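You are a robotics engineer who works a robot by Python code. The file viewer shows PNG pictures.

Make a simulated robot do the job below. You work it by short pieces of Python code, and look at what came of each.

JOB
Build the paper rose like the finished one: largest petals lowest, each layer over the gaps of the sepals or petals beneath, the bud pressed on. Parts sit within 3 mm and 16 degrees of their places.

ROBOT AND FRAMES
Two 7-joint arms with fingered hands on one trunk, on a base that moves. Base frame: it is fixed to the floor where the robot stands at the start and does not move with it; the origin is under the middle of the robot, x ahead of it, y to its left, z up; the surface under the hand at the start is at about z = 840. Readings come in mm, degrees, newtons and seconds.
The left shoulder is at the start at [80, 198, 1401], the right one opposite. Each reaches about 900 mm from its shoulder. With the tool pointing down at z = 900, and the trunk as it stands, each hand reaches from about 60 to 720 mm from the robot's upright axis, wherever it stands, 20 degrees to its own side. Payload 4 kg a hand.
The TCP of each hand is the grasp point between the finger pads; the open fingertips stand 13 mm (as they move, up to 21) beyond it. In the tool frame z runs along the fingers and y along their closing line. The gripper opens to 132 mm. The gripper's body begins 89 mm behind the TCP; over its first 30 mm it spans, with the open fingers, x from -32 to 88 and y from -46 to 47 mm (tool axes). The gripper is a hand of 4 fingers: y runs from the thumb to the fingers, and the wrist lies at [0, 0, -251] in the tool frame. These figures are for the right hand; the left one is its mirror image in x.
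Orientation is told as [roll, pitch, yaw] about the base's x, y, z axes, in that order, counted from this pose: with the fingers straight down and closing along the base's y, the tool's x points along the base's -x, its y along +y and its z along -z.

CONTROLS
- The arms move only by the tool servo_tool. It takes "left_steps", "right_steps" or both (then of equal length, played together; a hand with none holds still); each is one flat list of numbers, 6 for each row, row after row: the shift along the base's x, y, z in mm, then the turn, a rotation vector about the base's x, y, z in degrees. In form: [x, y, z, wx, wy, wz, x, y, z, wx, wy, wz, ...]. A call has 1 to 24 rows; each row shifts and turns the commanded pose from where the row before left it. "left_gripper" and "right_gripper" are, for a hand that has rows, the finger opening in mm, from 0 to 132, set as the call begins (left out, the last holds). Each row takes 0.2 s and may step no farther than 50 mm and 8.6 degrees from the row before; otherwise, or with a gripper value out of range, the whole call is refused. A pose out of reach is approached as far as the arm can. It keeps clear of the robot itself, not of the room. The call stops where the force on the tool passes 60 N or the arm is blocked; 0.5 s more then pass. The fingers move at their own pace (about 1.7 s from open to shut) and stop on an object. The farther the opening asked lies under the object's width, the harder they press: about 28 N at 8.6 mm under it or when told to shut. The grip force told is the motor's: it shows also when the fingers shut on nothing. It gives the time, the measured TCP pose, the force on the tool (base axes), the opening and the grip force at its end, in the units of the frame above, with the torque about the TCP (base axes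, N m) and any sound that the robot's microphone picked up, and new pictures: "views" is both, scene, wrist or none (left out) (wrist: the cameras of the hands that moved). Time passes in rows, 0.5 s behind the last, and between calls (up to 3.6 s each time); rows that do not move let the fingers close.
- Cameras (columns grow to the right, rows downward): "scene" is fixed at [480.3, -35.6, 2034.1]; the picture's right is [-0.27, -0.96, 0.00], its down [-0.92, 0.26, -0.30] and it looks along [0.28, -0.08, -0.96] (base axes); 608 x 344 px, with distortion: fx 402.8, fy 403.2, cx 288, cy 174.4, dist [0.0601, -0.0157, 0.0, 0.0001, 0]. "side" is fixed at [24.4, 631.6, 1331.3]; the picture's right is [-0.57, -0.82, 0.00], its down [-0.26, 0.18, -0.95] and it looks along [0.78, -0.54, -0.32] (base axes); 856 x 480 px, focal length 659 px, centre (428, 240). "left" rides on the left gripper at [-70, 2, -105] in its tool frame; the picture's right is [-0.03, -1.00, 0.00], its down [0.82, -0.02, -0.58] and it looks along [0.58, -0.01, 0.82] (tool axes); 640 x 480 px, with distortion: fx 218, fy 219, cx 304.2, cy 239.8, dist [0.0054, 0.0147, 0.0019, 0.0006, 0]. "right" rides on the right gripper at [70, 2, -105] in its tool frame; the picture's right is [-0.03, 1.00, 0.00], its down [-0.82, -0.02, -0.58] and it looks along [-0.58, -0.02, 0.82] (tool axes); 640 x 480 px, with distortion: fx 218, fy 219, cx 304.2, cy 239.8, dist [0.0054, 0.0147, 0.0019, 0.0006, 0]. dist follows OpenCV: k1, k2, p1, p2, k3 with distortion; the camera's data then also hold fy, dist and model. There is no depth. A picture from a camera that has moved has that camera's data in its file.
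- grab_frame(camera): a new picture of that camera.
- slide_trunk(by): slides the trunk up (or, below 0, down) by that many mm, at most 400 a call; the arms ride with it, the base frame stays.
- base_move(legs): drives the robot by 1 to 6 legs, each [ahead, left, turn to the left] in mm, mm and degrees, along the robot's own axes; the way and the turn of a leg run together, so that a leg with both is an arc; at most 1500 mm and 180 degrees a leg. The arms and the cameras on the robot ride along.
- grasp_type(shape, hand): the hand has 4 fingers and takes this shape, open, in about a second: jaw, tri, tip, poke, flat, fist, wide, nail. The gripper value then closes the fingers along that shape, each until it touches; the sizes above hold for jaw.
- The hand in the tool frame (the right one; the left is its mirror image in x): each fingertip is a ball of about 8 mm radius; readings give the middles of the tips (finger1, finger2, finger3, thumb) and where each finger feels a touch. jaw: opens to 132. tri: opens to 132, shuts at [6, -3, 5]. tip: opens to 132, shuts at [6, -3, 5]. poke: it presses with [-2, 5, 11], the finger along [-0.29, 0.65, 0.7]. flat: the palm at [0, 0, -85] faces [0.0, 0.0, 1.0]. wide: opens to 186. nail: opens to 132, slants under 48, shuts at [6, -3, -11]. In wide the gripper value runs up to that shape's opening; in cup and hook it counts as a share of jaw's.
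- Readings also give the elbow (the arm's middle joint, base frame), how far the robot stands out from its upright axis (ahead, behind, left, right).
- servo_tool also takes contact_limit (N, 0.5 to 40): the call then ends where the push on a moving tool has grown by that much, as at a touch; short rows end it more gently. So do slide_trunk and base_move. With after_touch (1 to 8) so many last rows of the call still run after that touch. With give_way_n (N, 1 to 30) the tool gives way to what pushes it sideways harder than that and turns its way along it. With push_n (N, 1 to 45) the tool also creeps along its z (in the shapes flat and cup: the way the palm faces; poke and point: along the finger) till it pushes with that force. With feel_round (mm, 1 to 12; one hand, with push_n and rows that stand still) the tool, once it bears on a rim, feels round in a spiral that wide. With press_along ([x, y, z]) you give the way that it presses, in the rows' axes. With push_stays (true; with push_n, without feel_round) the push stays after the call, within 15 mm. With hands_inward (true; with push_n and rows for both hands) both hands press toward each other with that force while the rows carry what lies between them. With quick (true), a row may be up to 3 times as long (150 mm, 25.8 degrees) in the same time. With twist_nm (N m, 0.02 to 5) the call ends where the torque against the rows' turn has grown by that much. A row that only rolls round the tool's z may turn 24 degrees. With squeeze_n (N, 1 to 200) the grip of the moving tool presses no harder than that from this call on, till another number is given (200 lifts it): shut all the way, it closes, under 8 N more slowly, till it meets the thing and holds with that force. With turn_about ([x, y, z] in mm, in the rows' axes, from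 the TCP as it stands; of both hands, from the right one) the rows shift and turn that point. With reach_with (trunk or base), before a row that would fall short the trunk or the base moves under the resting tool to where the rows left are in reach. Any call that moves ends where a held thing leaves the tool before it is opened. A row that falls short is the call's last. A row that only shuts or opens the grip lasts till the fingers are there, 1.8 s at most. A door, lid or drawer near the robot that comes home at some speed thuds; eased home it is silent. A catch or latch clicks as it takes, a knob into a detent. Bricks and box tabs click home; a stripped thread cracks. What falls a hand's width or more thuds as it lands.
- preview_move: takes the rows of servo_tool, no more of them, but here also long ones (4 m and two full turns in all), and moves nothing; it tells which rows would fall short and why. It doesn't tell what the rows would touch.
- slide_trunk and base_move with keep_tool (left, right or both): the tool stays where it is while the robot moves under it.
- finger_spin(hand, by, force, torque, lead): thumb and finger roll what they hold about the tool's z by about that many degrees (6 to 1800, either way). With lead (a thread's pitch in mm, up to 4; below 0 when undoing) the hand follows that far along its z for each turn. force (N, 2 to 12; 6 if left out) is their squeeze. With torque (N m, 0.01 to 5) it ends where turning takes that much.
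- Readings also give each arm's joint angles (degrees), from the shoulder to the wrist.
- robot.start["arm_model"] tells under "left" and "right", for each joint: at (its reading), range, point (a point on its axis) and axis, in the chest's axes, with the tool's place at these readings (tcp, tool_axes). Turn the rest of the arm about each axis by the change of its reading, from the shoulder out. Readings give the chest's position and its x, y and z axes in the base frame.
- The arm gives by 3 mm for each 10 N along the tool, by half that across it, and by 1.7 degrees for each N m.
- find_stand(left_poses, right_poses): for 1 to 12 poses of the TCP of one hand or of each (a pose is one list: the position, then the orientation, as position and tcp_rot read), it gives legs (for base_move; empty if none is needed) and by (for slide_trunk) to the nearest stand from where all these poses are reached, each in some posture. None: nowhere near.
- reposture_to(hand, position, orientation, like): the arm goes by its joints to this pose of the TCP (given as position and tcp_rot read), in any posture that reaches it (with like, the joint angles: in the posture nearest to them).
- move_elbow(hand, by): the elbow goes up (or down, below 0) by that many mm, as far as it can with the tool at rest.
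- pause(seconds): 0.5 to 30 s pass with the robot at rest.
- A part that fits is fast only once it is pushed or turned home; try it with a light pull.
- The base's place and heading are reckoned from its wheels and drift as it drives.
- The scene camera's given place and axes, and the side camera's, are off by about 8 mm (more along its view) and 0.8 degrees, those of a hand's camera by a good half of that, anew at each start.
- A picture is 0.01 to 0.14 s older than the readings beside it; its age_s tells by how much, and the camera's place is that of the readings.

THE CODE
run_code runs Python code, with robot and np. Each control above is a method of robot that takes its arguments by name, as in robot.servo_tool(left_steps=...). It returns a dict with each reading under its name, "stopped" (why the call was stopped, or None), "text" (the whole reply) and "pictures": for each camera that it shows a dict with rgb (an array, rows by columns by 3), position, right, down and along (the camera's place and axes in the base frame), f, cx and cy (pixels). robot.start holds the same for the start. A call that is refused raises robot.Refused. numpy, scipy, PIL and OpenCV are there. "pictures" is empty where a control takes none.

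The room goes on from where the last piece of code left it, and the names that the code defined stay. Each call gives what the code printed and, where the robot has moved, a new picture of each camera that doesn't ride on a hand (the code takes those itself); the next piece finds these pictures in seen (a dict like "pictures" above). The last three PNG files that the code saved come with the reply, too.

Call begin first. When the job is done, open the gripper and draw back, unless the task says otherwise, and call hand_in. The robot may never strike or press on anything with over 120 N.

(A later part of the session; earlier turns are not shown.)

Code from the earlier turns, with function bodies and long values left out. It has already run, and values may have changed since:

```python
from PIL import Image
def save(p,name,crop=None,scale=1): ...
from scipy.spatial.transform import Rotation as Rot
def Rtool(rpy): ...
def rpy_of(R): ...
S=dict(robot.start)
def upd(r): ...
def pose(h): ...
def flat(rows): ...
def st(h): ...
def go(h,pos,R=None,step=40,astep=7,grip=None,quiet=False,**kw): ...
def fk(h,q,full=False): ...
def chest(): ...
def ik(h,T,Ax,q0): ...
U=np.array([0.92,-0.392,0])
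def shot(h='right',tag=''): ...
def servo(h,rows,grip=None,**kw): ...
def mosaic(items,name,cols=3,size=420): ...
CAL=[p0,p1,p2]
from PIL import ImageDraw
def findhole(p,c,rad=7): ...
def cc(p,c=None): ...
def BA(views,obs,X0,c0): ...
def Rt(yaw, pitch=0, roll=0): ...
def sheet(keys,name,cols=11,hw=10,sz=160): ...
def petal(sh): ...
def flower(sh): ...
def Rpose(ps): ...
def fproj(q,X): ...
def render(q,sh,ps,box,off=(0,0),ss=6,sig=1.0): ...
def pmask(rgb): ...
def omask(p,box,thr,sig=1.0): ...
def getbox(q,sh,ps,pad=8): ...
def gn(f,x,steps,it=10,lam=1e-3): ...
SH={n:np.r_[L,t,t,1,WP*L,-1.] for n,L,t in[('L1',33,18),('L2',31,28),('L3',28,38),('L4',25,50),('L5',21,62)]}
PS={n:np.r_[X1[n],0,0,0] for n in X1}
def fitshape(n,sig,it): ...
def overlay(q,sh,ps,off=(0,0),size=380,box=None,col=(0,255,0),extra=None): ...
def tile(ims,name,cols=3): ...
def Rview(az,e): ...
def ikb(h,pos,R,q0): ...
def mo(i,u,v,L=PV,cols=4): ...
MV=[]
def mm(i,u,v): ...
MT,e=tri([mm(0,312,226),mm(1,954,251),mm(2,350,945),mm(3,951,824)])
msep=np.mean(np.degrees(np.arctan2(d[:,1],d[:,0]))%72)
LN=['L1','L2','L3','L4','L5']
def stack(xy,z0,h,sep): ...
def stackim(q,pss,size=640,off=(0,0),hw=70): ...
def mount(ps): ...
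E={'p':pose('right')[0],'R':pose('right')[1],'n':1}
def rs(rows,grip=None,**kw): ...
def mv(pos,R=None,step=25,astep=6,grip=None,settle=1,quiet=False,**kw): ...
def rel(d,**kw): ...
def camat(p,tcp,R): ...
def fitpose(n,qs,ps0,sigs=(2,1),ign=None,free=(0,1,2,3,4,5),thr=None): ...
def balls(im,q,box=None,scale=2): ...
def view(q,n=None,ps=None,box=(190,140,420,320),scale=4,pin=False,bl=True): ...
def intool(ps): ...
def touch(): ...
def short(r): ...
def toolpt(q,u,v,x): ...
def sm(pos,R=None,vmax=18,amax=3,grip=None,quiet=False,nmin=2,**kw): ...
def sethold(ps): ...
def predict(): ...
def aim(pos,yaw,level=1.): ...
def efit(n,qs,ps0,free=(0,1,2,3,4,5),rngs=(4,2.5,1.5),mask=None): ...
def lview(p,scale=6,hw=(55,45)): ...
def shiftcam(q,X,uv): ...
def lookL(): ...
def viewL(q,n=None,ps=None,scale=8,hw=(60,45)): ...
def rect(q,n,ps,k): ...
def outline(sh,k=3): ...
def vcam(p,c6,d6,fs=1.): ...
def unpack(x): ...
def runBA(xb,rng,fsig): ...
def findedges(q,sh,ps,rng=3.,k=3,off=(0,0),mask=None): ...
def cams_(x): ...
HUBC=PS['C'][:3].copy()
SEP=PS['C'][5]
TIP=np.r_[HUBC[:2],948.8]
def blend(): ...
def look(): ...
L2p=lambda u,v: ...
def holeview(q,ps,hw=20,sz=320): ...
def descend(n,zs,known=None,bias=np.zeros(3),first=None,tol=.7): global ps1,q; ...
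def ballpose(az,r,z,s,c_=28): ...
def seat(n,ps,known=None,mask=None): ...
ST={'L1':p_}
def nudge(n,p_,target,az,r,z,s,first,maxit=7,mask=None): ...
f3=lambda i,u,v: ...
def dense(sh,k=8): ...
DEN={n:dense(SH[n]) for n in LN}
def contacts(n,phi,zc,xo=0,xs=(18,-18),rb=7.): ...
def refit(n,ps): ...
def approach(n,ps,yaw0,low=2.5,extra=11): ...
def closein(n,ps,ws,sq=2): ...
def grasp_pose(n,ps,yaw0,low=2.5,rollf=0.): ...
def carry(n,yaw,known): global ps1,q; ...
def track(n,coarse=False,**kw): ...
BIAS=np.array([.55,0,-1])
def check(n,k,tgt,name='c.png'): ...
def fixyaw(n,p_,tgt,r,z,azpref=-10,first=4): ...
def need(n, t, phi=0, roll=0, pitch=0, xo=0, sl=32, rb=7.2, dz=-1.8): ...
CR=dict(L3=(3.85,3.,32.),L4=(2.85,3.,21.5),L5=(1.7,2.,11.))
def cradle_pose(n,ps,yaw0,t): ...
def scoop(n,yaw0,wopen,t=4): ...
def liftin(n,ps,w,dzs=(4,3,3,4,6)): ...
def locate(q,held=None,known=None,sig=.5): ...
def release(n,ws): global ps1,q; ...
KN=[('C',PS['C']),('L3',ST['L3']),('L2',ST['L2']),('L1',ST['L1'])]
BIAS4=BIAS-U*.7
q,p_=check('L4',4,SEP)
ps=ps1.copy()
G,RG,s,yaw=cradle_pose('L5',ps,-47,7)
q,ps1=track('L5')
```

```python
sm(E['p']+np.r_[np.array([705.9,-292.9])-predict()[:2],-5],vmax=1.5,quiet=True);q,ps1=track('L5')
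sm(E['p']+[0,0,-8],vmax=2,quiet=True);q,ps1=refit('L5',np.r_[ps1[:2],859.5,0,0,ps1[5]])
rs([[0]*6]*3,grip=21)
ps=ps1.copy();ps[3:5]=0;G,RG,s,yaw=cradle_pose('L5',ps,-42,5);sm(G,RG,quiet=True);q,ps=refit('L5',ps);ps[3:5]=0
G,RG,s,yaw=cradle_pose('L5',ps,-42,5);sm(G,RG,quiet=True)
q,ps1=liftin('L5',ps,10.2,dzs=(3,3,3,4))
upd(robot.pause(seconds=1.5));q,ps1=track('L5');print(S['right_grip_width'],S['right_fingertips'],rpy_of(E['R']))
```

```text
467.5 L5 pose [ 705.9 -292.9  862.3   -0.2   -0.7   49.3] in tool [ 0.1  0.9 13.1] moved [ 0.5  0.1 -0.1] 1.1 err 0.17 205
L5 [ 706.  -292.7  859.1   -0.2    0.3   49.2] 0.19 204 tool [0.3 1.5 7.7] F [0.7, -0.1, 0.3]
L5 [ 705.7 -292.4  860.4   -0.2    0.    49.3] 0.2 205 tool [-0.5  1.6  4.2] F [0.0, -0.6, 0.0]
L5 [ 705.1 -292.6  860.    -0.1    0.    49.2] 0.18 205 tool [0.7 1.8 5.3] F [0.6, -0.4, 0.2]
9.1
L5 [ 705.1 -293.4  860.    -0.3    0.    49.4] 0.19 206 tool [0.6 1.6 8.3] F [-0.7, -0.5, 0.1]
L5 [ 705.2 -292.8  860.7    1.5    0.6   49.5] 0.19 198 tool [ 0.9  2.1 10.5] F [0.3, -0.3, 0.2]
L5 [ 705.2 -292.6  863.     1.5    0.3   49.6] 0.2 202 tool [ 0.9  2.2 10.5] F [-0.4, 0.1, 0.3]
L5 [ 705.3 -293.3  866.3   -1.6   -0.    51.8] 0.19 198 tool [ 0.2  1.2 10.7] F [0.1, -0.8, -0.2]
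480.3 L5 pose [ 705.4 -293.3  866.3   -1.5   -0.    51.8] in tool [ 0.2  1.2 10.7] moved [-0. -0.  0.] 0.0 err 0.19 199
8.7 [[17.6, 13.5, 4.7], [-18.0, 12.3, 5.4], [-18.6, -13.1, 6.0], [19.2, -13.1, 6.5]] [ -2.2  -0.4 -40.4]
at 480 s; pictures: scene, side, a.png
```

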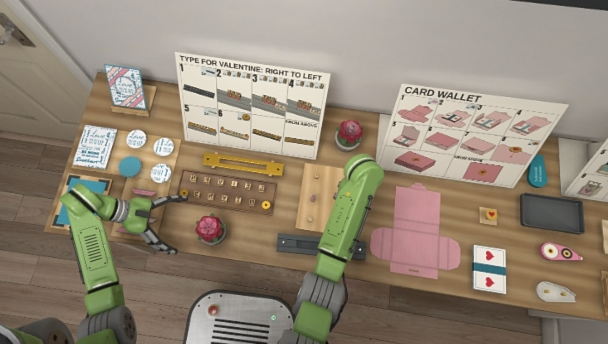

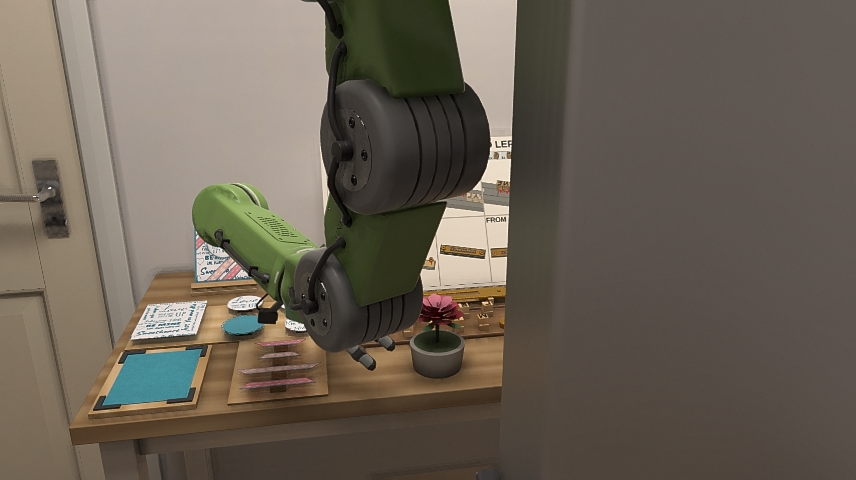

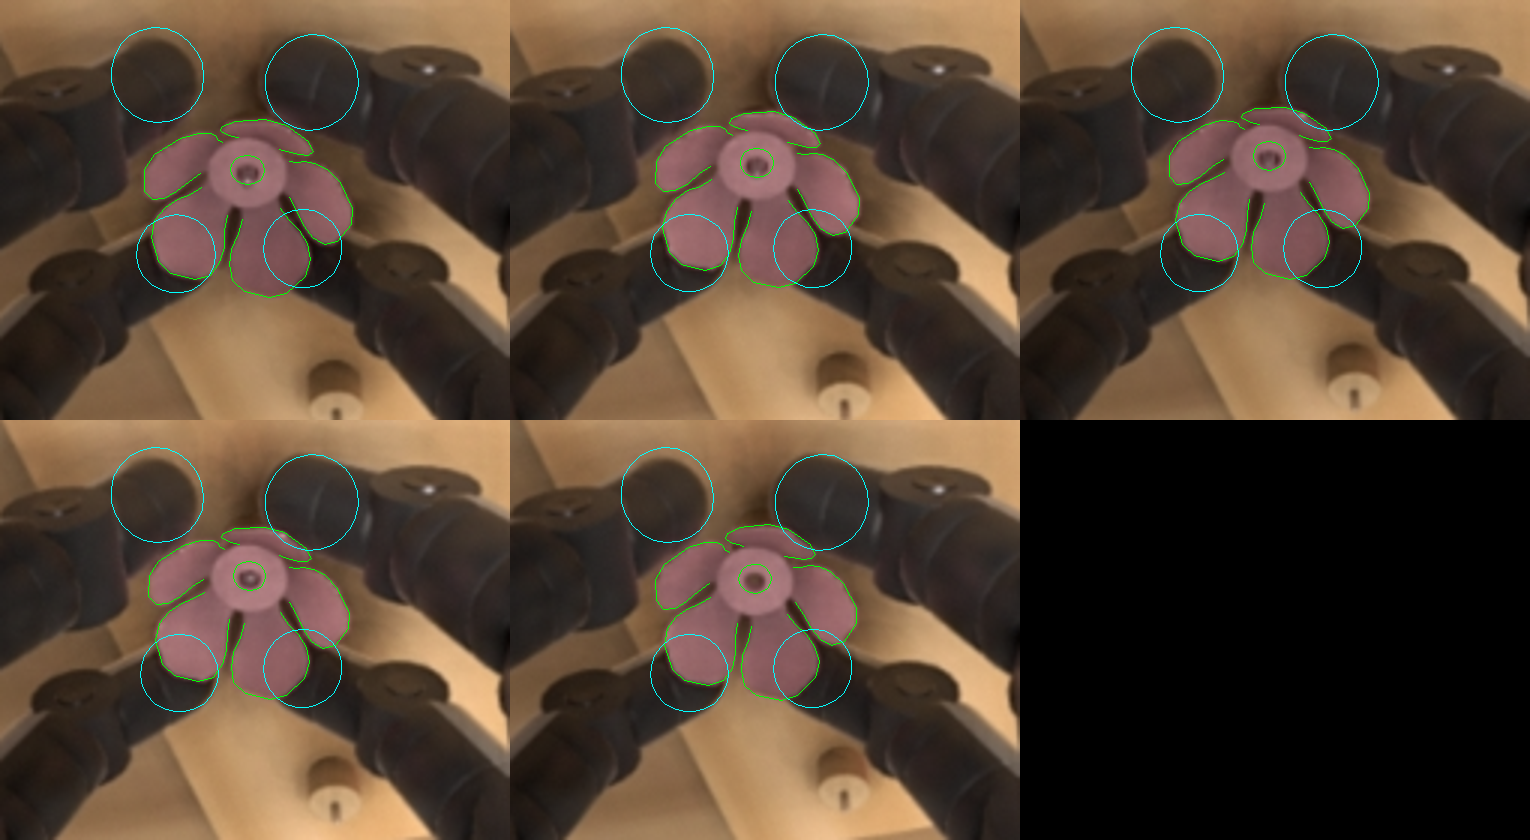

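```python
KN=[('C',PS['C']),('L4',ST['L4']),('L3',ST['L3']),('L2',ST['L2']),('L1',ST['L1'])]
Y5=SEP+37
ok=carry('L5',Y5,KN);view(q,'L5',ps1,box=(190,20,420,320),scale=3,pin=True).save('c.png')
d,cnt=locate(q,('L5',ps1),KN,sig=3)
if ok and np.linalg.norm(d)<2.5 and cnt>150:
    sm(*aim(np.r_[TIP[:2]-BIAS[:2],970],predict()[5]+(Y5-predict()[5]+36)%72-36,level=1),vmax=8,quiet=True);q,ps1=track('L5')
    descend('L5',[964,960,957],KN,BIAS)
```

```text
482.0 L5 pose [ 705.5 -293.7  886.7   -1.1   -0.7   52.3] in tool [-0.1  1.2 10.9] moved [-0.3  0.   0.2] 0.9 err 0.22 191
484.3 L5 pose [ 713.  -255.7  943.7   -1.3   -2.7   54.8] in tool [-1.2  0.4 12.2] moved [-1.1 -0.8  1.2] 3.7 err 0.16 207
488.4 L5 pose [754.1 -60.5 965.3  -1.9  -0.8  68.2] in tool [-1.  -0.  12.1] moved [ 0.2 -0.4 -0. ] 1.9 err 0.21 184
492.3 L5 pose [775.1 102.9 978.6  -0.7  -0.6  85.7] in tool [-1.2 -0.1 12.2] moved [-0.2 -0.1  0.1] 0.4 err 0.22 195
[-1.3  2.7 -9.7] scene shift (array([-0.1, -0.5, -0.2]), 443)
494.6 L5 pose [729.5 121.1 970.1  -0.1  -0.1  85.7] in tool [-1.1 -0.1 12.3] moved [ 0.1 -0.   0.1] 0.3 err 0.19 204
495.7 L5 pose [729.3 121.2 964.3  -0.2  -0.1  85.6] in tool [-1.1 -0.1 12.3] moved [-0. -0.  0.] 0.1 err 0.2 201
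    hole vs tip [ 0.2 -0.3 15.5] [ 0.8  0.4 -0.4] 169 F [-0.9, -0.6, 0.2] 0.0
496.6 L5 pose [728.7 120.9 959.7  -0.2  -0.   85.6] in tool [-1.  -0.1 12. ] moved [ 0.2  0.  -0.3] 0.1 err 0.21 211
    hole vs tip [-0.1 -0.9 11.2] [ 1.   0.1 -0.1] 156 F [-0.4, 0.1, -0.2] 0.0
497.5 L5 pose [728.8 121.5 956.9  -0.1   0.   85.6] in tool [-0.9 -0.  12. ] moved [ 0.  0. -0.] 0.1 err 0.18 208
    hole vs tip [ 0.2 -0.1  8.4] [ 1.1  0.3 -0.1] 167 F [-0.8, -1.1, -0.6] 0.1
at 497 s; pictures: scene, side, c.png, a.png, b.png
```

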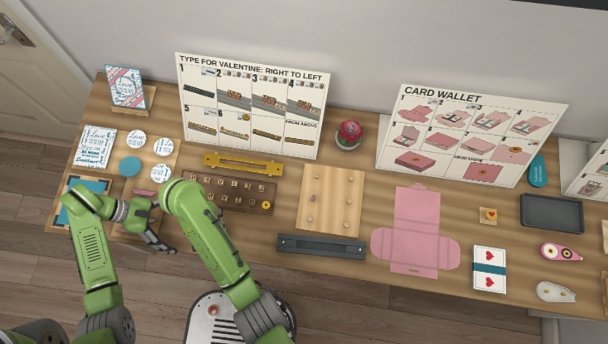

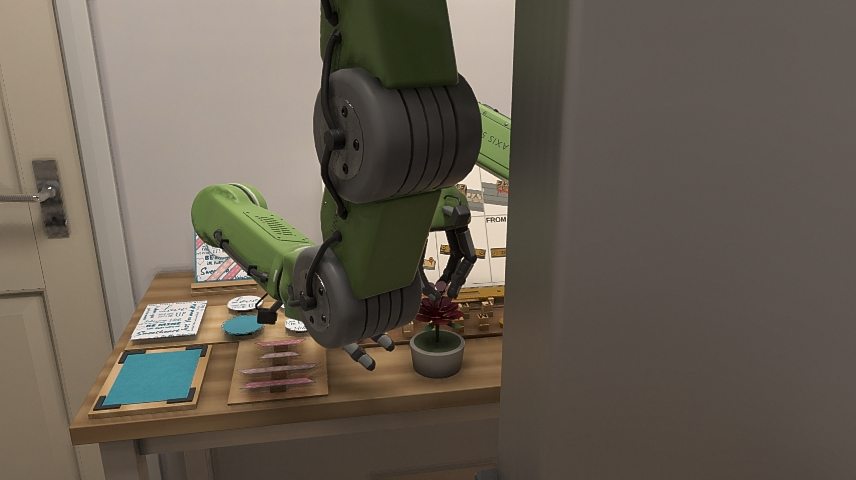

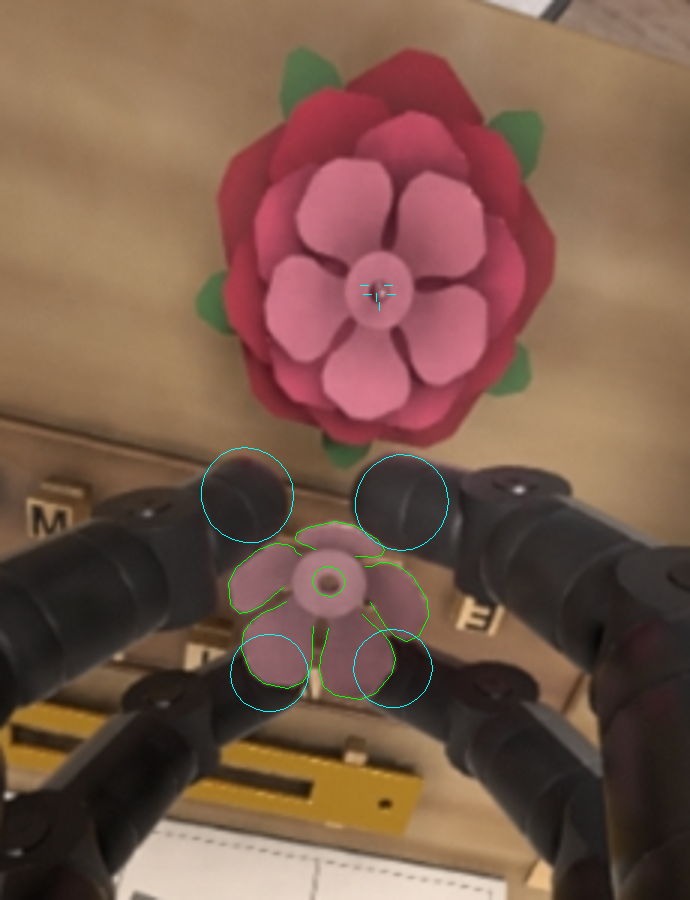

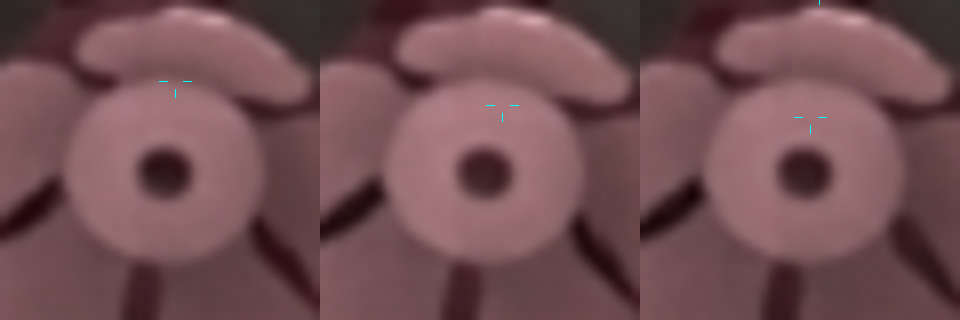

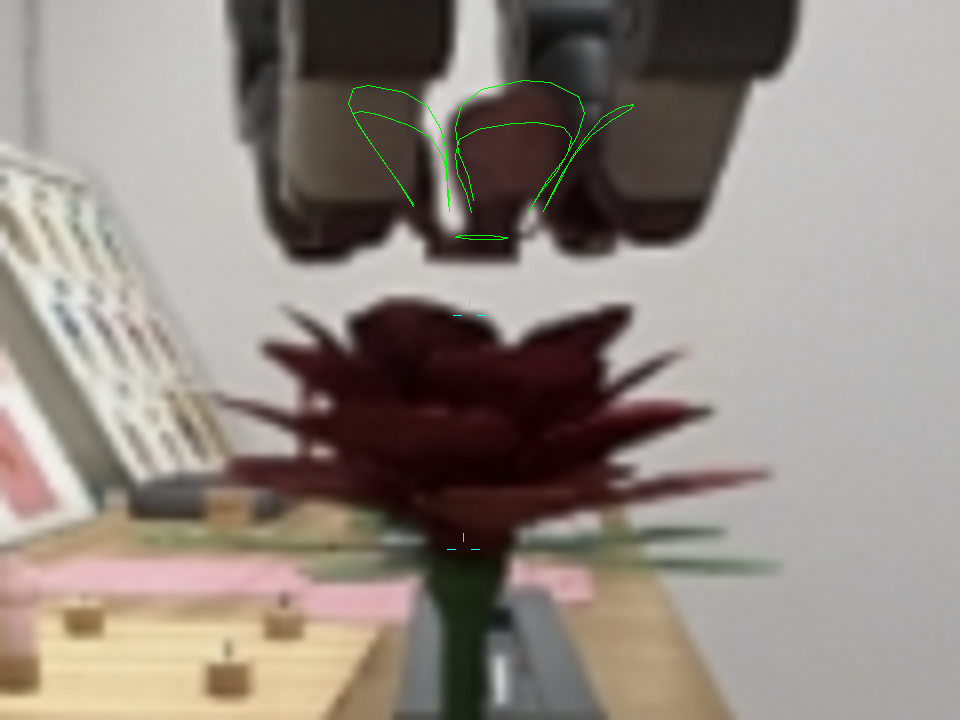

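```python
descend('L5',[954,952,950.3],KN,BIAS,first=(U*.3)[:2],tol=.8);print(touch())
view(q,'L4',ST['L4'],box=(230,140,380,290),scale=5).save('c.png')
```

```text
498.1 L5 pose [729.3 121.7 954.4  -0.2   0.   85.7] in tool [-1.  -0.1 12.2] moved [-0.1 -0.   0.2] 0.1 err 0.18 212
    hole vs tip [-0.1 -0.5  5.7] [ 0.4 -0.3 -0.3] 165 F [-0.9, -0.5, -0.8] 0.1
498.8 L5 pose [729.6 121.5 951.9   0.1  -0.1  85.6] in tool [-1.  -0.  12.1] moved [ 0.   0.  -0.1] 0.2 err 0.17 212
    hole vs tip [ 0.2 -0.3  3.2] [ 0.5  0.1 -0.3] 164 F [1.4, 0.8, -0.1] 0.0
499.5 L5 pose [729.2 121.7 949.6   0.   -0.1  85.7] in tool [-1. -0. 12.] moved [ 0.  0. -0.] 0.1 err 0.19 211
    hole vs tip [-0.  -0.1  0.8] [ 0.5  0.1 -0.4] 151 F [-0.2, 0.6, 0.1] 0.1
[]
at 500 s; pictures: scene, side, a.png, b.png, c.png
```

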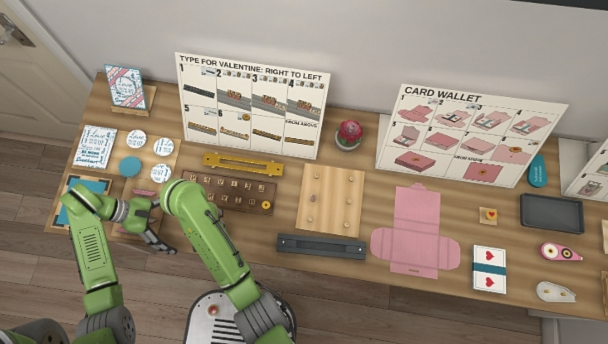

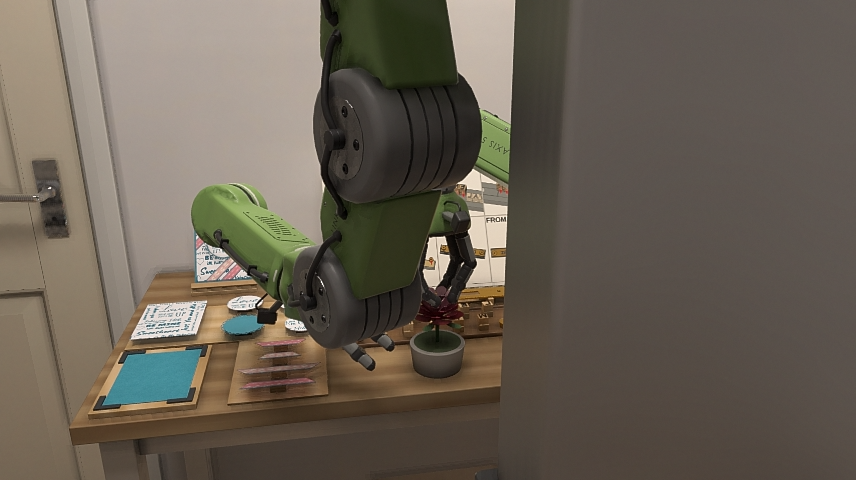

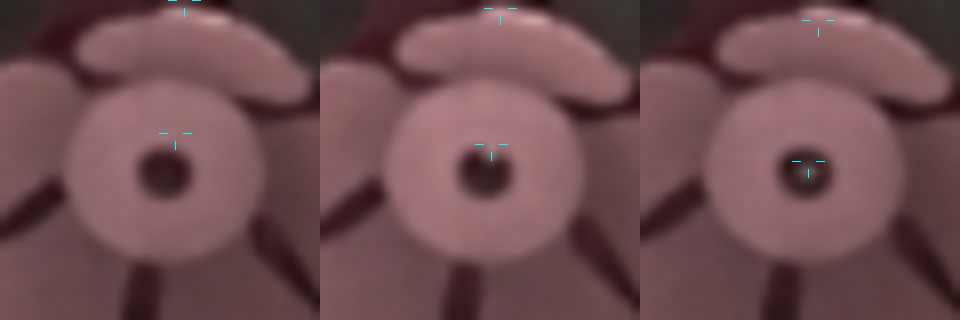

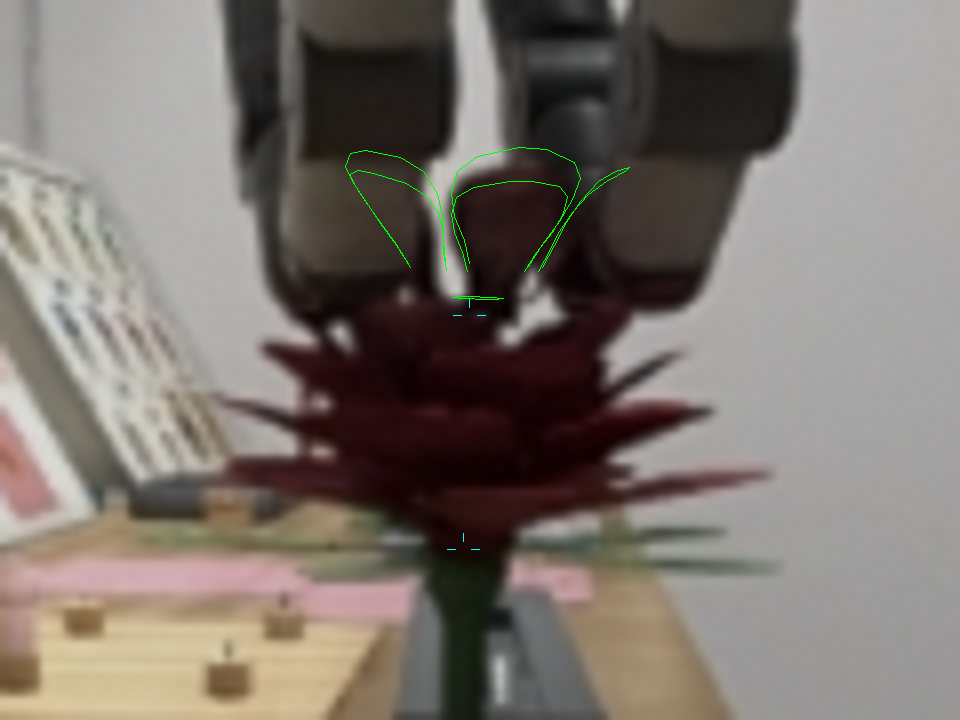

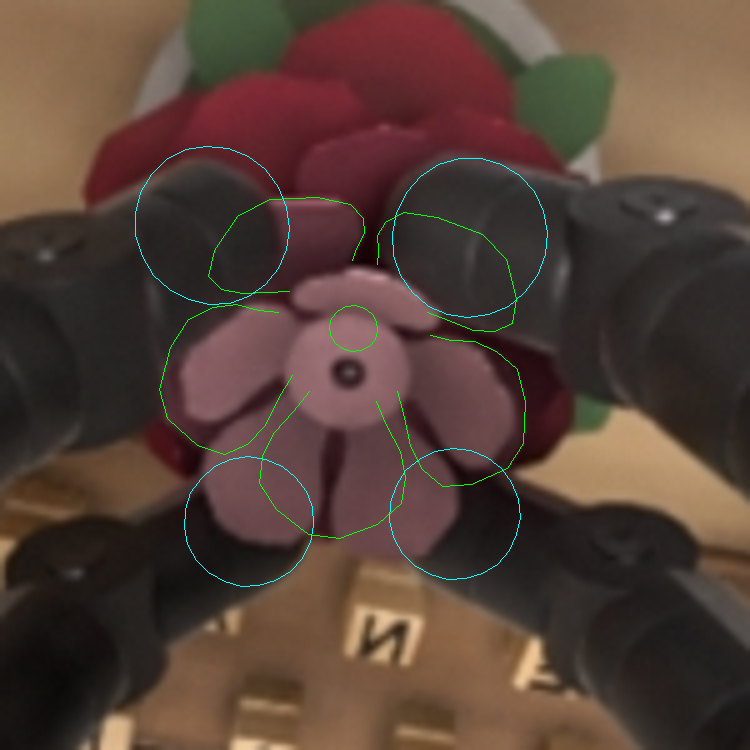

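```python
release('L5',[13.3,16.5])
sm(E['p']+[0,0,1],quiet=True)
release('L5',[20,28])
sm(E['p']+[0,0,25],vmax=8,quiet=True);sm(np.r_[HUBC[:2]+[45,0],990],Rt(0),quiet=True)
q,p_=check('L5',4.5,SEP+36)
```

```text
13.3 13.3 [730.3 121.6 948.1  -0.1  -3.4  86. ] 0.16
16.5 16.3 [729.5 121.7 936.5  -1.  -10.2  95.2] 0.16
20 20.2 [730.1 121.1 935.2  -0.3  -0.1  94.9] 0.14
28 27.9 [730.3 121.5 935.6  -3.4   2.1  95. ] 0.14
L5 seated [730.4 121.4 935.   -0.   -0.1  95. ] rel [ 0.  -0.5 16.7] yaw err 10.4 0.14 225
at 506 s; pictures: scene, side, c.png, b.png
```

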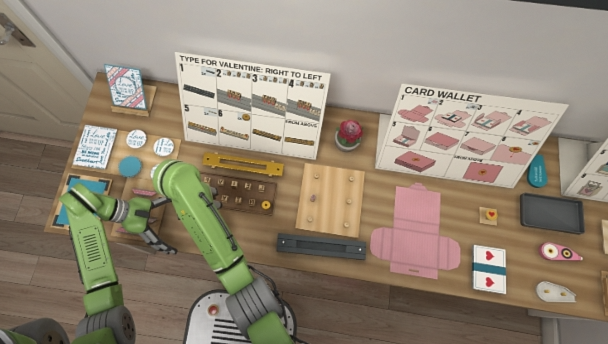

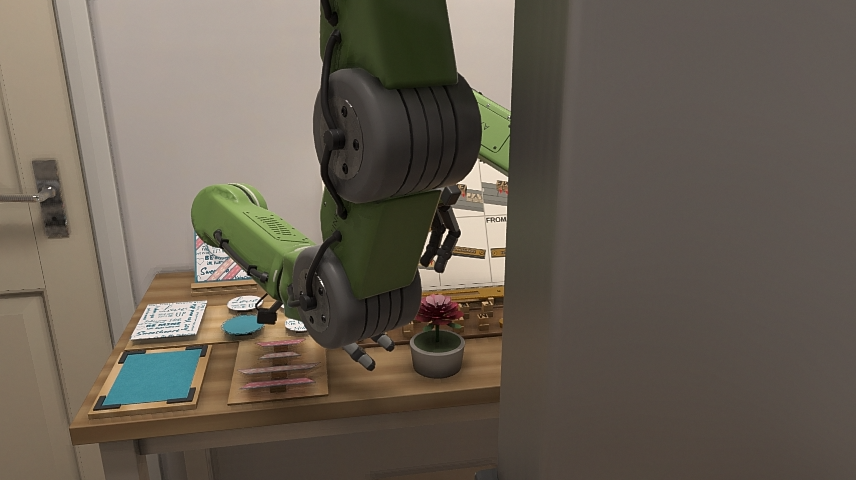

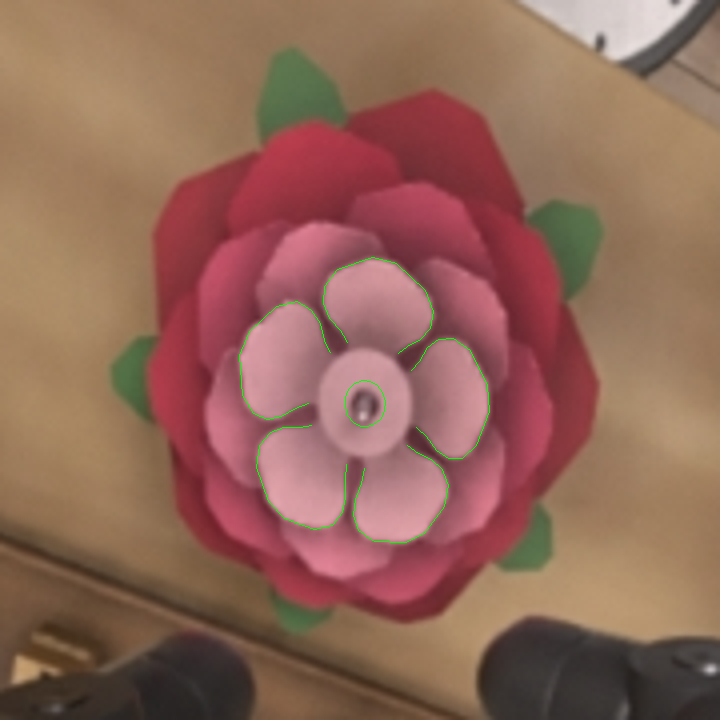

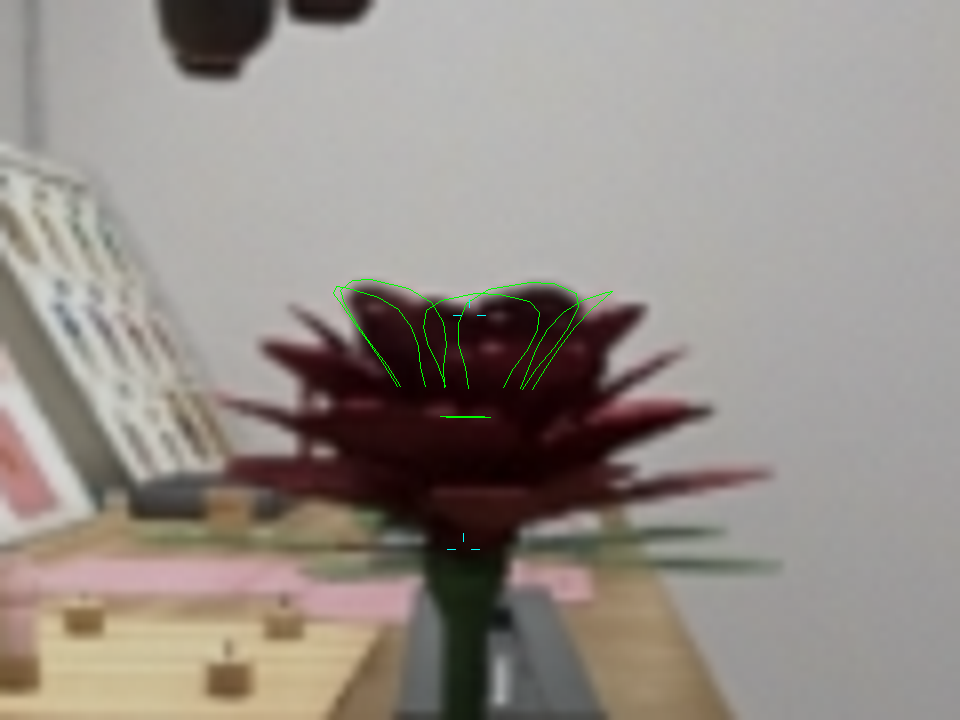

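```python
ST['L5']=p_.copy()
def survey(q):
    out={}
    for k,n in enumerate(['L5','L4','L3','L2','L1','C']):
        m=np.zeros((480,640),bool)
        for n_ in out: m|=render(q,SH[n_],out[n_],(0,0,640,480),(0,0),1,1.2)>.05
        mask=lambda u:~m[np.clip(u[:,1],0,479).astype(int),np.clip(u[:,0],0,639).astype(int)]
        p0=ST.get(n,PS['C']);a,e,cnt=efit(n,[q],p0,mask=mask,free=(0,1,2,3,4,5) if n!='C' else (0,1,2,5));out[n]=a
        print(n,a,'yaw err',round((a[5]-SEP-36*(5-k)+36)%72-36,1),round(e,2),cnt)
    return out
o=survey(q)
q,p_=fixyaw('L5',p_,SEP+36.5,15.3,957.2,azpref=-10,first=7)
view(q,'L5',p_,box=(220,40,460,260),scale=3).save('c.png')
```

```text
L5 [730.4 121.4 935.   -0.   -0.1  95. ] yaw err 10.4 0.14 225
L4 [730.3 121.8 935.4  -0.3   1.5  53.5] yaw err 4.9 0.13 79
L3 [731.1 121.7 929.8  -1.1  -1.   83.1] yaw err -1.5 0.19 72
L2 [730.  121.1 924.7  -0.3  -0.4  48.8] yaw err 0.2 0.15 62
L1 [729.9 121.7 922.4  -0.    0.1  84.8] yaw err 0.2 0.08 64
C [730.8 121.4 917.5   0.   -0.2  48.4] yaw err -0.1 0.2 43
L5 at [730.3 121.6 935.5  -0.1  -0.1  95.1] rel [-0.  -0.3 17.2] 0.12 225
L5 at [730.5 121.2 935.8   0.1  -0.2  95.1] rel [ 0.2 -0.7 17.5] 0.13 200
[]
L5 at [729.8 121.8 935.8   0.8   0.3  95. ] rel [-0.5 -0.1 17.5] 0.14 197
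   ball -20.0 err 9.9 [0.1, -0.4, -0.1]
L5 at [729.6 121.9 935.4  -0.1  -0.3  94.8] rel [-0.8  0.  17.1] 0.13 199
   ball -23.5 err 9.7 [0.3, -0.1, -0.6]
L5 at [729.3 122.1 935.6   0.1   0.1  94.6] rel [-1.1  0.2 17.3] 0.15 210
   ball -27.0 err 9.5 [0.2, -0.2, 0.7]
L5 at [729.6 121.4 935.2  -0.   -0.2  94.5] rel [-0.7 -0.5 16.9] 0.13 205
   ball -30.5 err 9.4 [0.6, -0.7, -0.3]
L5 at [730.  120.8 936.4   7.1   3.4  94.4] rel [-0.4 -1.1 18.1] 0.15 188
   ball -34.0 err 9.3 [0.9, -0.2, 0.1]
L5 at [728.8 121.6 935.2   0.3  -0.1  94.4] rel [-1.5 -0.3 16.9] 0.12 218
at 519 s; pictures: scene, side, a.png, c.png
```

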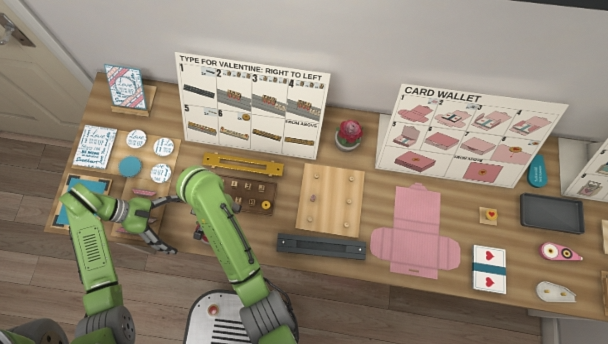

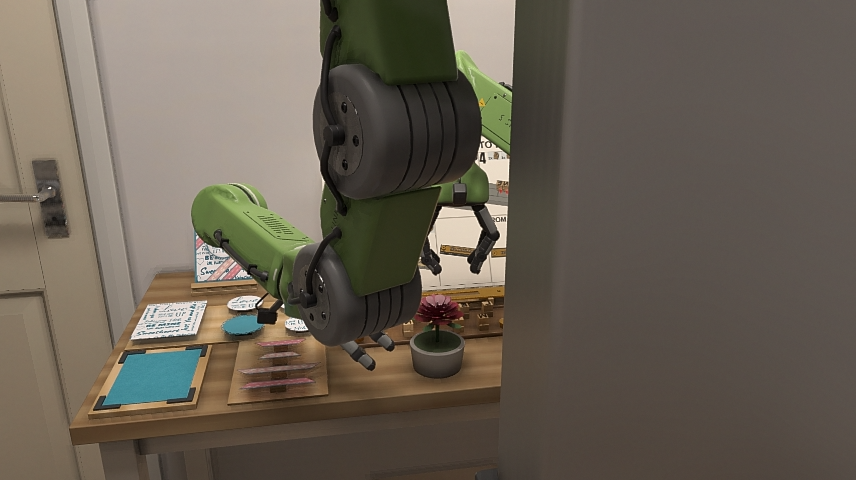

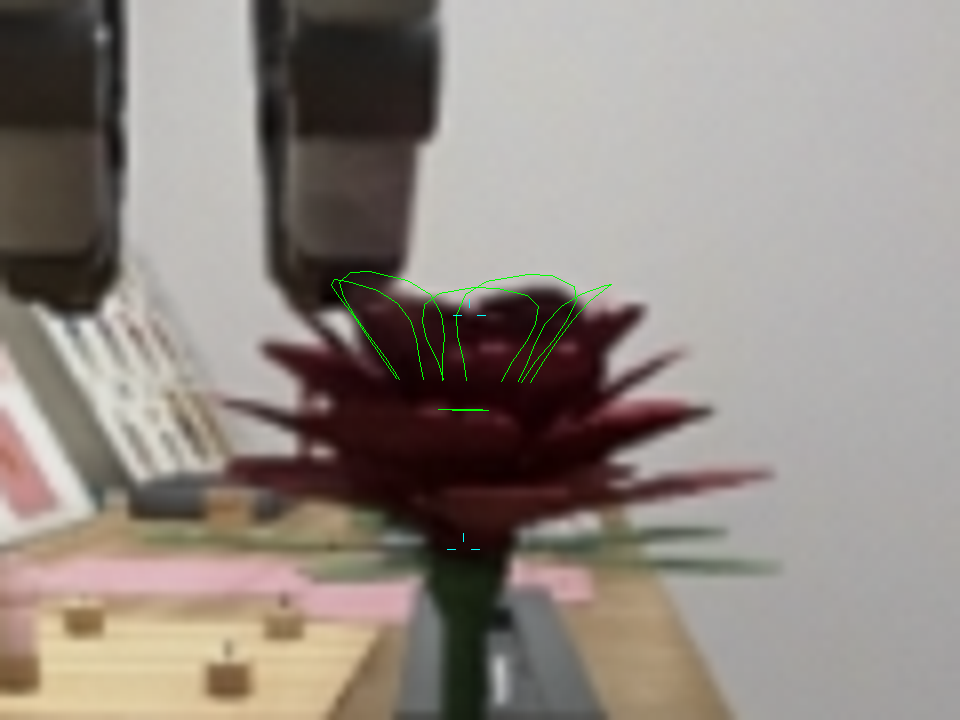

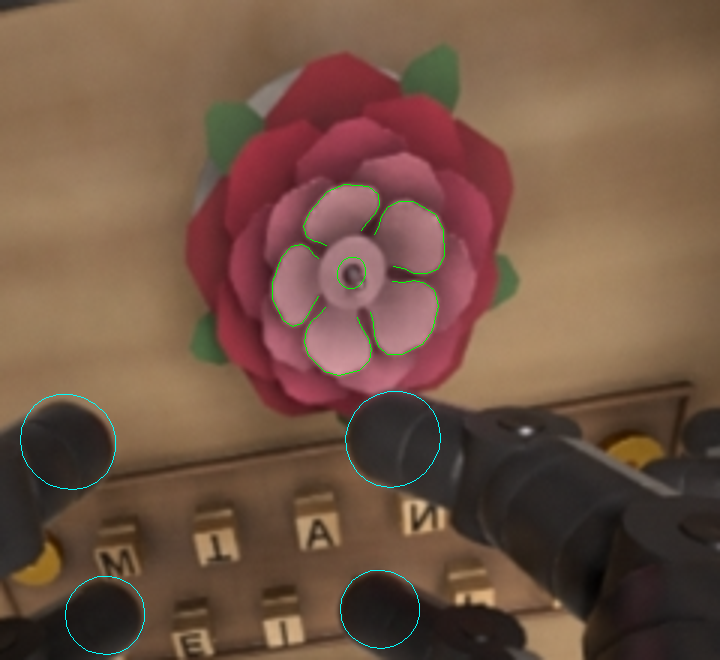

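```python
ST['L5']=p_.copy();o=survey(q)
for n in LN: ST[n][5]=o[n][5]
_S,_C,_sep=ST,PS['C'].copy(),SEP
qm=cc(MV[2]);mx=MT[:2]+[0,0]
a,e,cnt=efit('L5',[qm],np.r_[mx,935.5,0,0,msep+180],rngs=(6,4,2,1.5));mx=a[:2];dzm=a[2]-935.5
ST={n:np.r_[mx,z+dzm,0,0,msep+36*(k+1)] for k,(n,z) in enumerate(zip(LN,[922.8,925.2,930.6,935.1,935.5]))};PS['C']=np.r_[mx,918.3+dzm,0,0,msep];SEP=msep
print('finished rose');om=survey(qm)
ST,PS['C'],SEP=_S,_C,_sep
def cloud(n,z,yaw): return DEN[n]@Rot.from_euler('z',yaw,degrees=True).as_matrix().T+[0,0,z]
C5=cloud('L5',935.4-.7,36);C4=cloud('L4',935.1-1.5,(ST['L4'][5]-ST['L5'][5]+36+36)%72-36)
for r in np.arange(12,22,1.5):
    for z in np.arange(949,957,1.):
        c4=min(np.linalg.norm(C4-[r*np.cos(a),r*np.sin(a),z],axis=1).min() for a in np.radians([0,-10,-20]))
        c5=np.linalg.norm(C5-[r,0,z],axis=1).min()
        if c4<7.8 or c5<7.3: continue
        for a in np.arange(0,30,.5):
            B=np.array([r*np.cos(np.radians(a)),-r*np.sin(np.radians(a)),z]);dd=np.linalg.norm(C5-B,axis=1)
            if dd.min()<7.2:
                Pc=C5[dd.argmin()];nn=(Pc-B)/dd.min();M=np.cross(Pc-[0,0,932],nn);print(r,z,'clear',round(c4,1),round(c5,1),'slack',a,'n',np.round(nn,2).tolist(),'turn',round(-M[2],1),'tip',round(np.hypot(*M[:2]),1));break
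        break
```

```text
L5 [728.8 121.6 935.3   0.1  -0.2  94.3] yaw err 9.7 0.12 225
L4 [728.8 122.2 935.7   0.7   0.6  53.5] yaw err 4.9 0.17 75
L3 [729.6 124.3 934.2  10.7  -1.9  83.4] yaw err -1.2 0.21 66
L2 [728.4 121.3 924.9  -0.6  -0.1  48.7] yaw err 0.1 0.12 54
L1 [728.4 121.9 922.7   0.5   0.2  85. ] yaw err 0.4 0.07 53
C [729.5 121.7 917.6   0.   -0.2  48.6] yaw err 0.0 0.16 41
finished rose
L5 [ 897.5 -350.   938.2   -0.1   -0.4  237.8] yaw err 1.3 0.16 212
L4 [ 897.  -350.   938.6    0.3    0.8  201.9] yaw err 1.4 0.15 78
L3 [ 897.3 -350.1  933.3   -0.2   -0.3  165.9] yaw err 1.4 0.19 53
L2 [ 897.3 -350.1  927.7   -0.1    0.7  129.8] yaw err 1.3 0.14 34
L1 [ 897.5 -350.   925.1   -0.4    0.3   93.9] yaw err 1.4 0.1 51
C [ 897.7 -349.9  919.8    0.     0.    58.2] yaw err 1.7 0.06 14
12.0 954.0 clear 10.9 8.0 slack 9.5 n [0.45, -0.39, -0.8] turn 3.8 tip 21.9
13.5 954.0 clear 10.0 7.6 slack 3.5 n [0.2, -0.48, -0.86] turn 6.3 tip 19.5
15.0 954.0 clear 9.1 7.4 slack 2.0 n [-0.01, -0.52, -0.85] turn 7.8 tip 17.3
16.5 954.0 clear 8.2 7.6 slack 3.0 n [-0.2, -0.55, -0.81] turn 9.3 tip 15.7
18.0 955.0 clear 8.2 8.8 slack 9.0 n [-0.31, -0.55, -0.77] turn 10.7 tip 16.3
19.5 956.0 clear 8.3 10.1 slack 15.0 n [-0.4, -0.53, -0.75] turn 11.9 tip 17.1
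at 519 s; pictures: none, as the robot has not moved
```

```python
np.set_printoptions(precision=2,suppress=True)
print(st('right'));print(st('left'))
q=look();save(q,'r.png',scale=1.5)
p=shot('scene');save(p,'sc.png',scale=2)
p2=shot('side');save(p2,'sd.png',scale=1.3)
print(S['text'])
for i,c in enumerate(CAL):
    try:
        print(i,type(c), c['position'] if isinstance(c,dict) else '', fproj(c,np.array([742,-190,885.])) if isinstance(c,dict) else '')
    except Exception as e: print(i,e)
```

```text
right pos [744.2  81.3 995.3] rot [  0.1   0.1 -32.4] F [-0.2  0.7  0. ] w 40.0 gf 0.0 stop None
left pos [768.9 213.6 913.7] rot [ 0.  44.2 67.3] F [ 0.1  0.2 -0.1] w 131.9 gf 0.1 stop None
t: 518.8
left_position: [768.9, 213.6, 913.7]
left_tcp_rot: [0.0, 44.2, 67.3]
left_ft_force: [0.1, 0.2, -0.1]
left_moment: [-0.01, 0.01, -0.01]
left_grip_width: 131.9
left_grip_force: 0.1
left_shape: jaw
left_fingertips: [[-18.2, 74.1, 5.1], [18.6, 73.3, 4.8], [17.8, -74.4, 5.6], [-17.6, -73.8, 5.0]]
left_joint angles: [25.8, -15.3, 27.1, 84.4, 163.6, 146.7, -73.6]
left_elbow: [530.8, 358.0, 1096.8]
right_position: [744.2, 81.3, 995.3]
right_tcp_rot: [0.1, 0.1, -32.4]
right_ft_force: [-0.2, 0.7, 0.0]
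right_moment: [0.0, 0.02, -0.01]
right_grip_width: 40.0
right_grip_force: 0.0
right_shape: jaw
right_fingertips: [[17.7, 27.4, 4.7], [-18.6, 28.0, 5.1], [-17.8, -28.1, 5.0], [19.0, -28.4, 5.4]]
right_joint angles: [-35.1, -10.5, 53.5, 71.5, 116.4, 152.3, 70.7]
right_elbow: [458.5, 19.9, 1155.1]
right joints allow a turn about the tool's z of: [110.0, -260.0]
trunk travel left (down, up): [-826.0, 14.0]
robot x, y, heading: [353.6, 209.8, -22.7]
stands out: [469.0, 275.0, 406.0, 296.0]
chest position: [355.7, 207.9, 1416.8]
chest axes: [[0.9204, -0.391, -0.0015], [0.391, 0.9204, -0.0008], [0.0017, 0.0001, 1.0]]
stops so far: 1
0 <class 'dict'> [ 671.8 -214.9 1082.8] [362.58 157.68]
1 <class 'dict'> [ 627.4 -193.2 1031. ] [365.98 240.08]
2 <class 'dict'> [ 707.2 -227.3 1030.6] [386.56 120.26]
3 <class 'dict'> [ 623.7 -242.6 1049.9] [316.36 250.  ]
4 <class 'dict'> [ 670.8 -262.1 1049.2] [263.19 220.59]
5 <class 'dict'> [ 720.9 -297.9 1056.5] [244.87 215.37]
6 <class 'dict'> [ 753.7 -259.1 1056.5] [225.34 148.7 ]
7 <class 'dict'> [ 652.7 -233.5 1065.7] [232.43 193.31]
8 <class 'dict'> [ 627.7 -123.  1065. ] [291.53 243.75]
9 <class 'dict'> [ 675.5 -155.3 1048.3] [368.22 175.93]
10 <class 'dict'> [ 751.7 -178.7 1049.4] [298.91 111.79]
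11 <class 'dict'> [ 635.  -200.8 1053.6] [365.89 214.42]
12 <class 'dict'> [ 663.1 -210.  1062.1] [365.07 257.64]
13 <class 'dict'> [ 628.3 -200.  1004.2] [382.9  178.33]
14 <class 'dict'> [ 614.7 -193.5  973.7] [392.21 169.15]
15 <class 'dict'> [ 622.2 -239.6 1052.9] [330.45 201.27]
16 <class 'dict'> [ 651.5 -165.7 1052.8] [399.67 223.69]
17 <class 'dict'> [ 639.5 -278.9 1050. ] [307.88 237.89]
18 <class 'dict'> [ 656.1 -325.  1021.1] [279.06 210.09]
at 519 s; pictures: r.png, sc.png, sd.png
```

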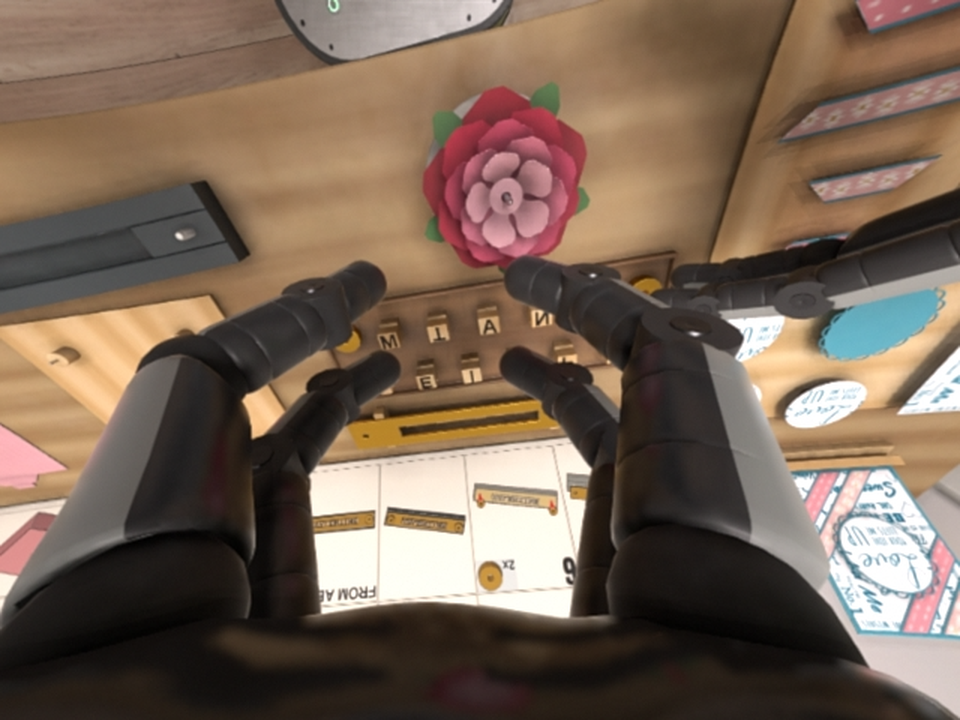

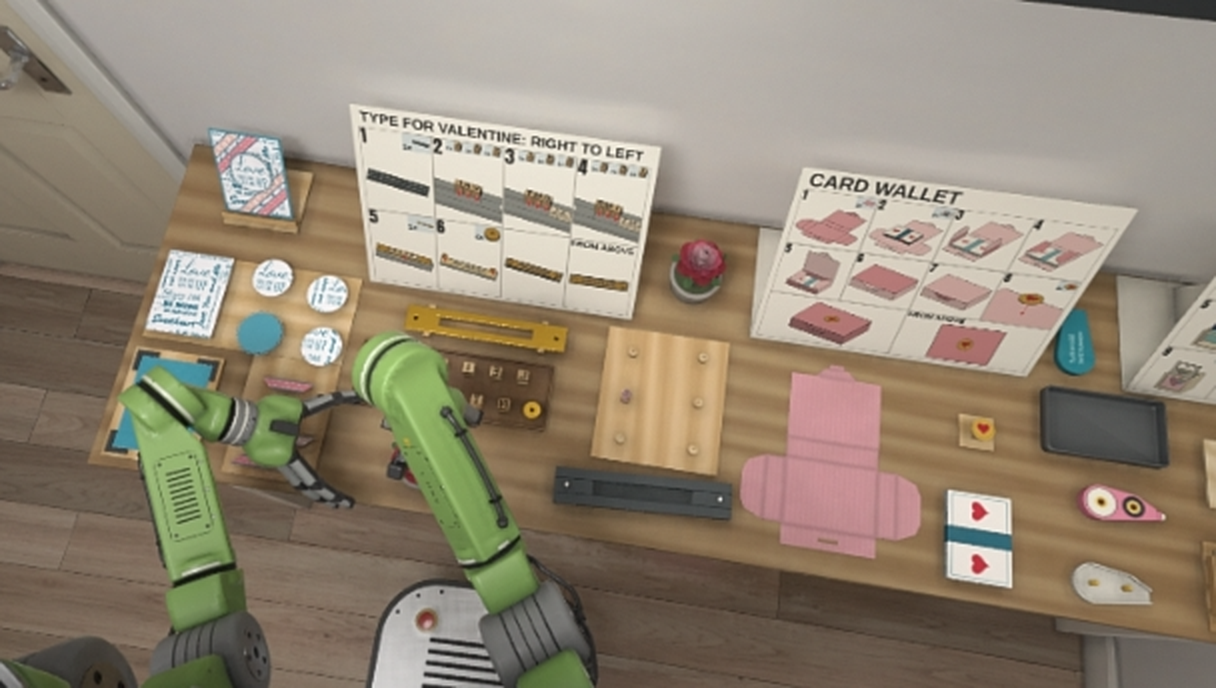

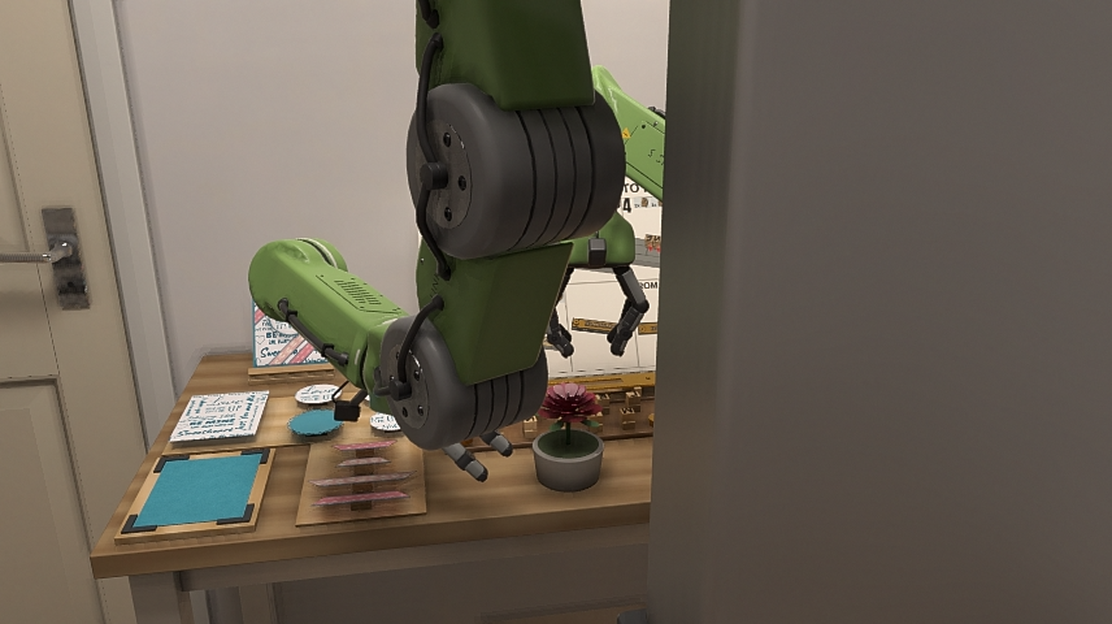

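```python
ims=[]
B0=np.array([742,-190,872.])
for i,c in enumerate(CAL):
    u=fproj(c,B0).astype(int)
    box=(u[0]-25,u[1]-25,u[0]+25,u[1]+25)
    im=Image.fromarray(c['rgb']).crop(box).resize((300,300),Image.BICUBIC);D=ImageDraw.Draw(im)
    T=lambda X:(fproj(c,np.array(X))+.5-np.array(box[:2]))*6
    for z in(857,885):
        a=T([742,-190,z]);D.ellipse([a[0]-2,a[1]-2,a[0]+2,a[1]+2],fill=(0,255,0))
    D.text((3,3),f"{i} {c.get('h')}",fill=(255,255,0))
    ims.append(im)
tile(ims,'a.png',5)
print(CAL[0].keys())
```

```text
dict_keys(['position', 'right', 'down', 'along', 'f', 'cx', 'cy', 'fy', 'dist', 'model', 'age_s', 'rgb', 'tag', 'h', 'tcp', 'R'])
at 519 s; pictures: a.png
```

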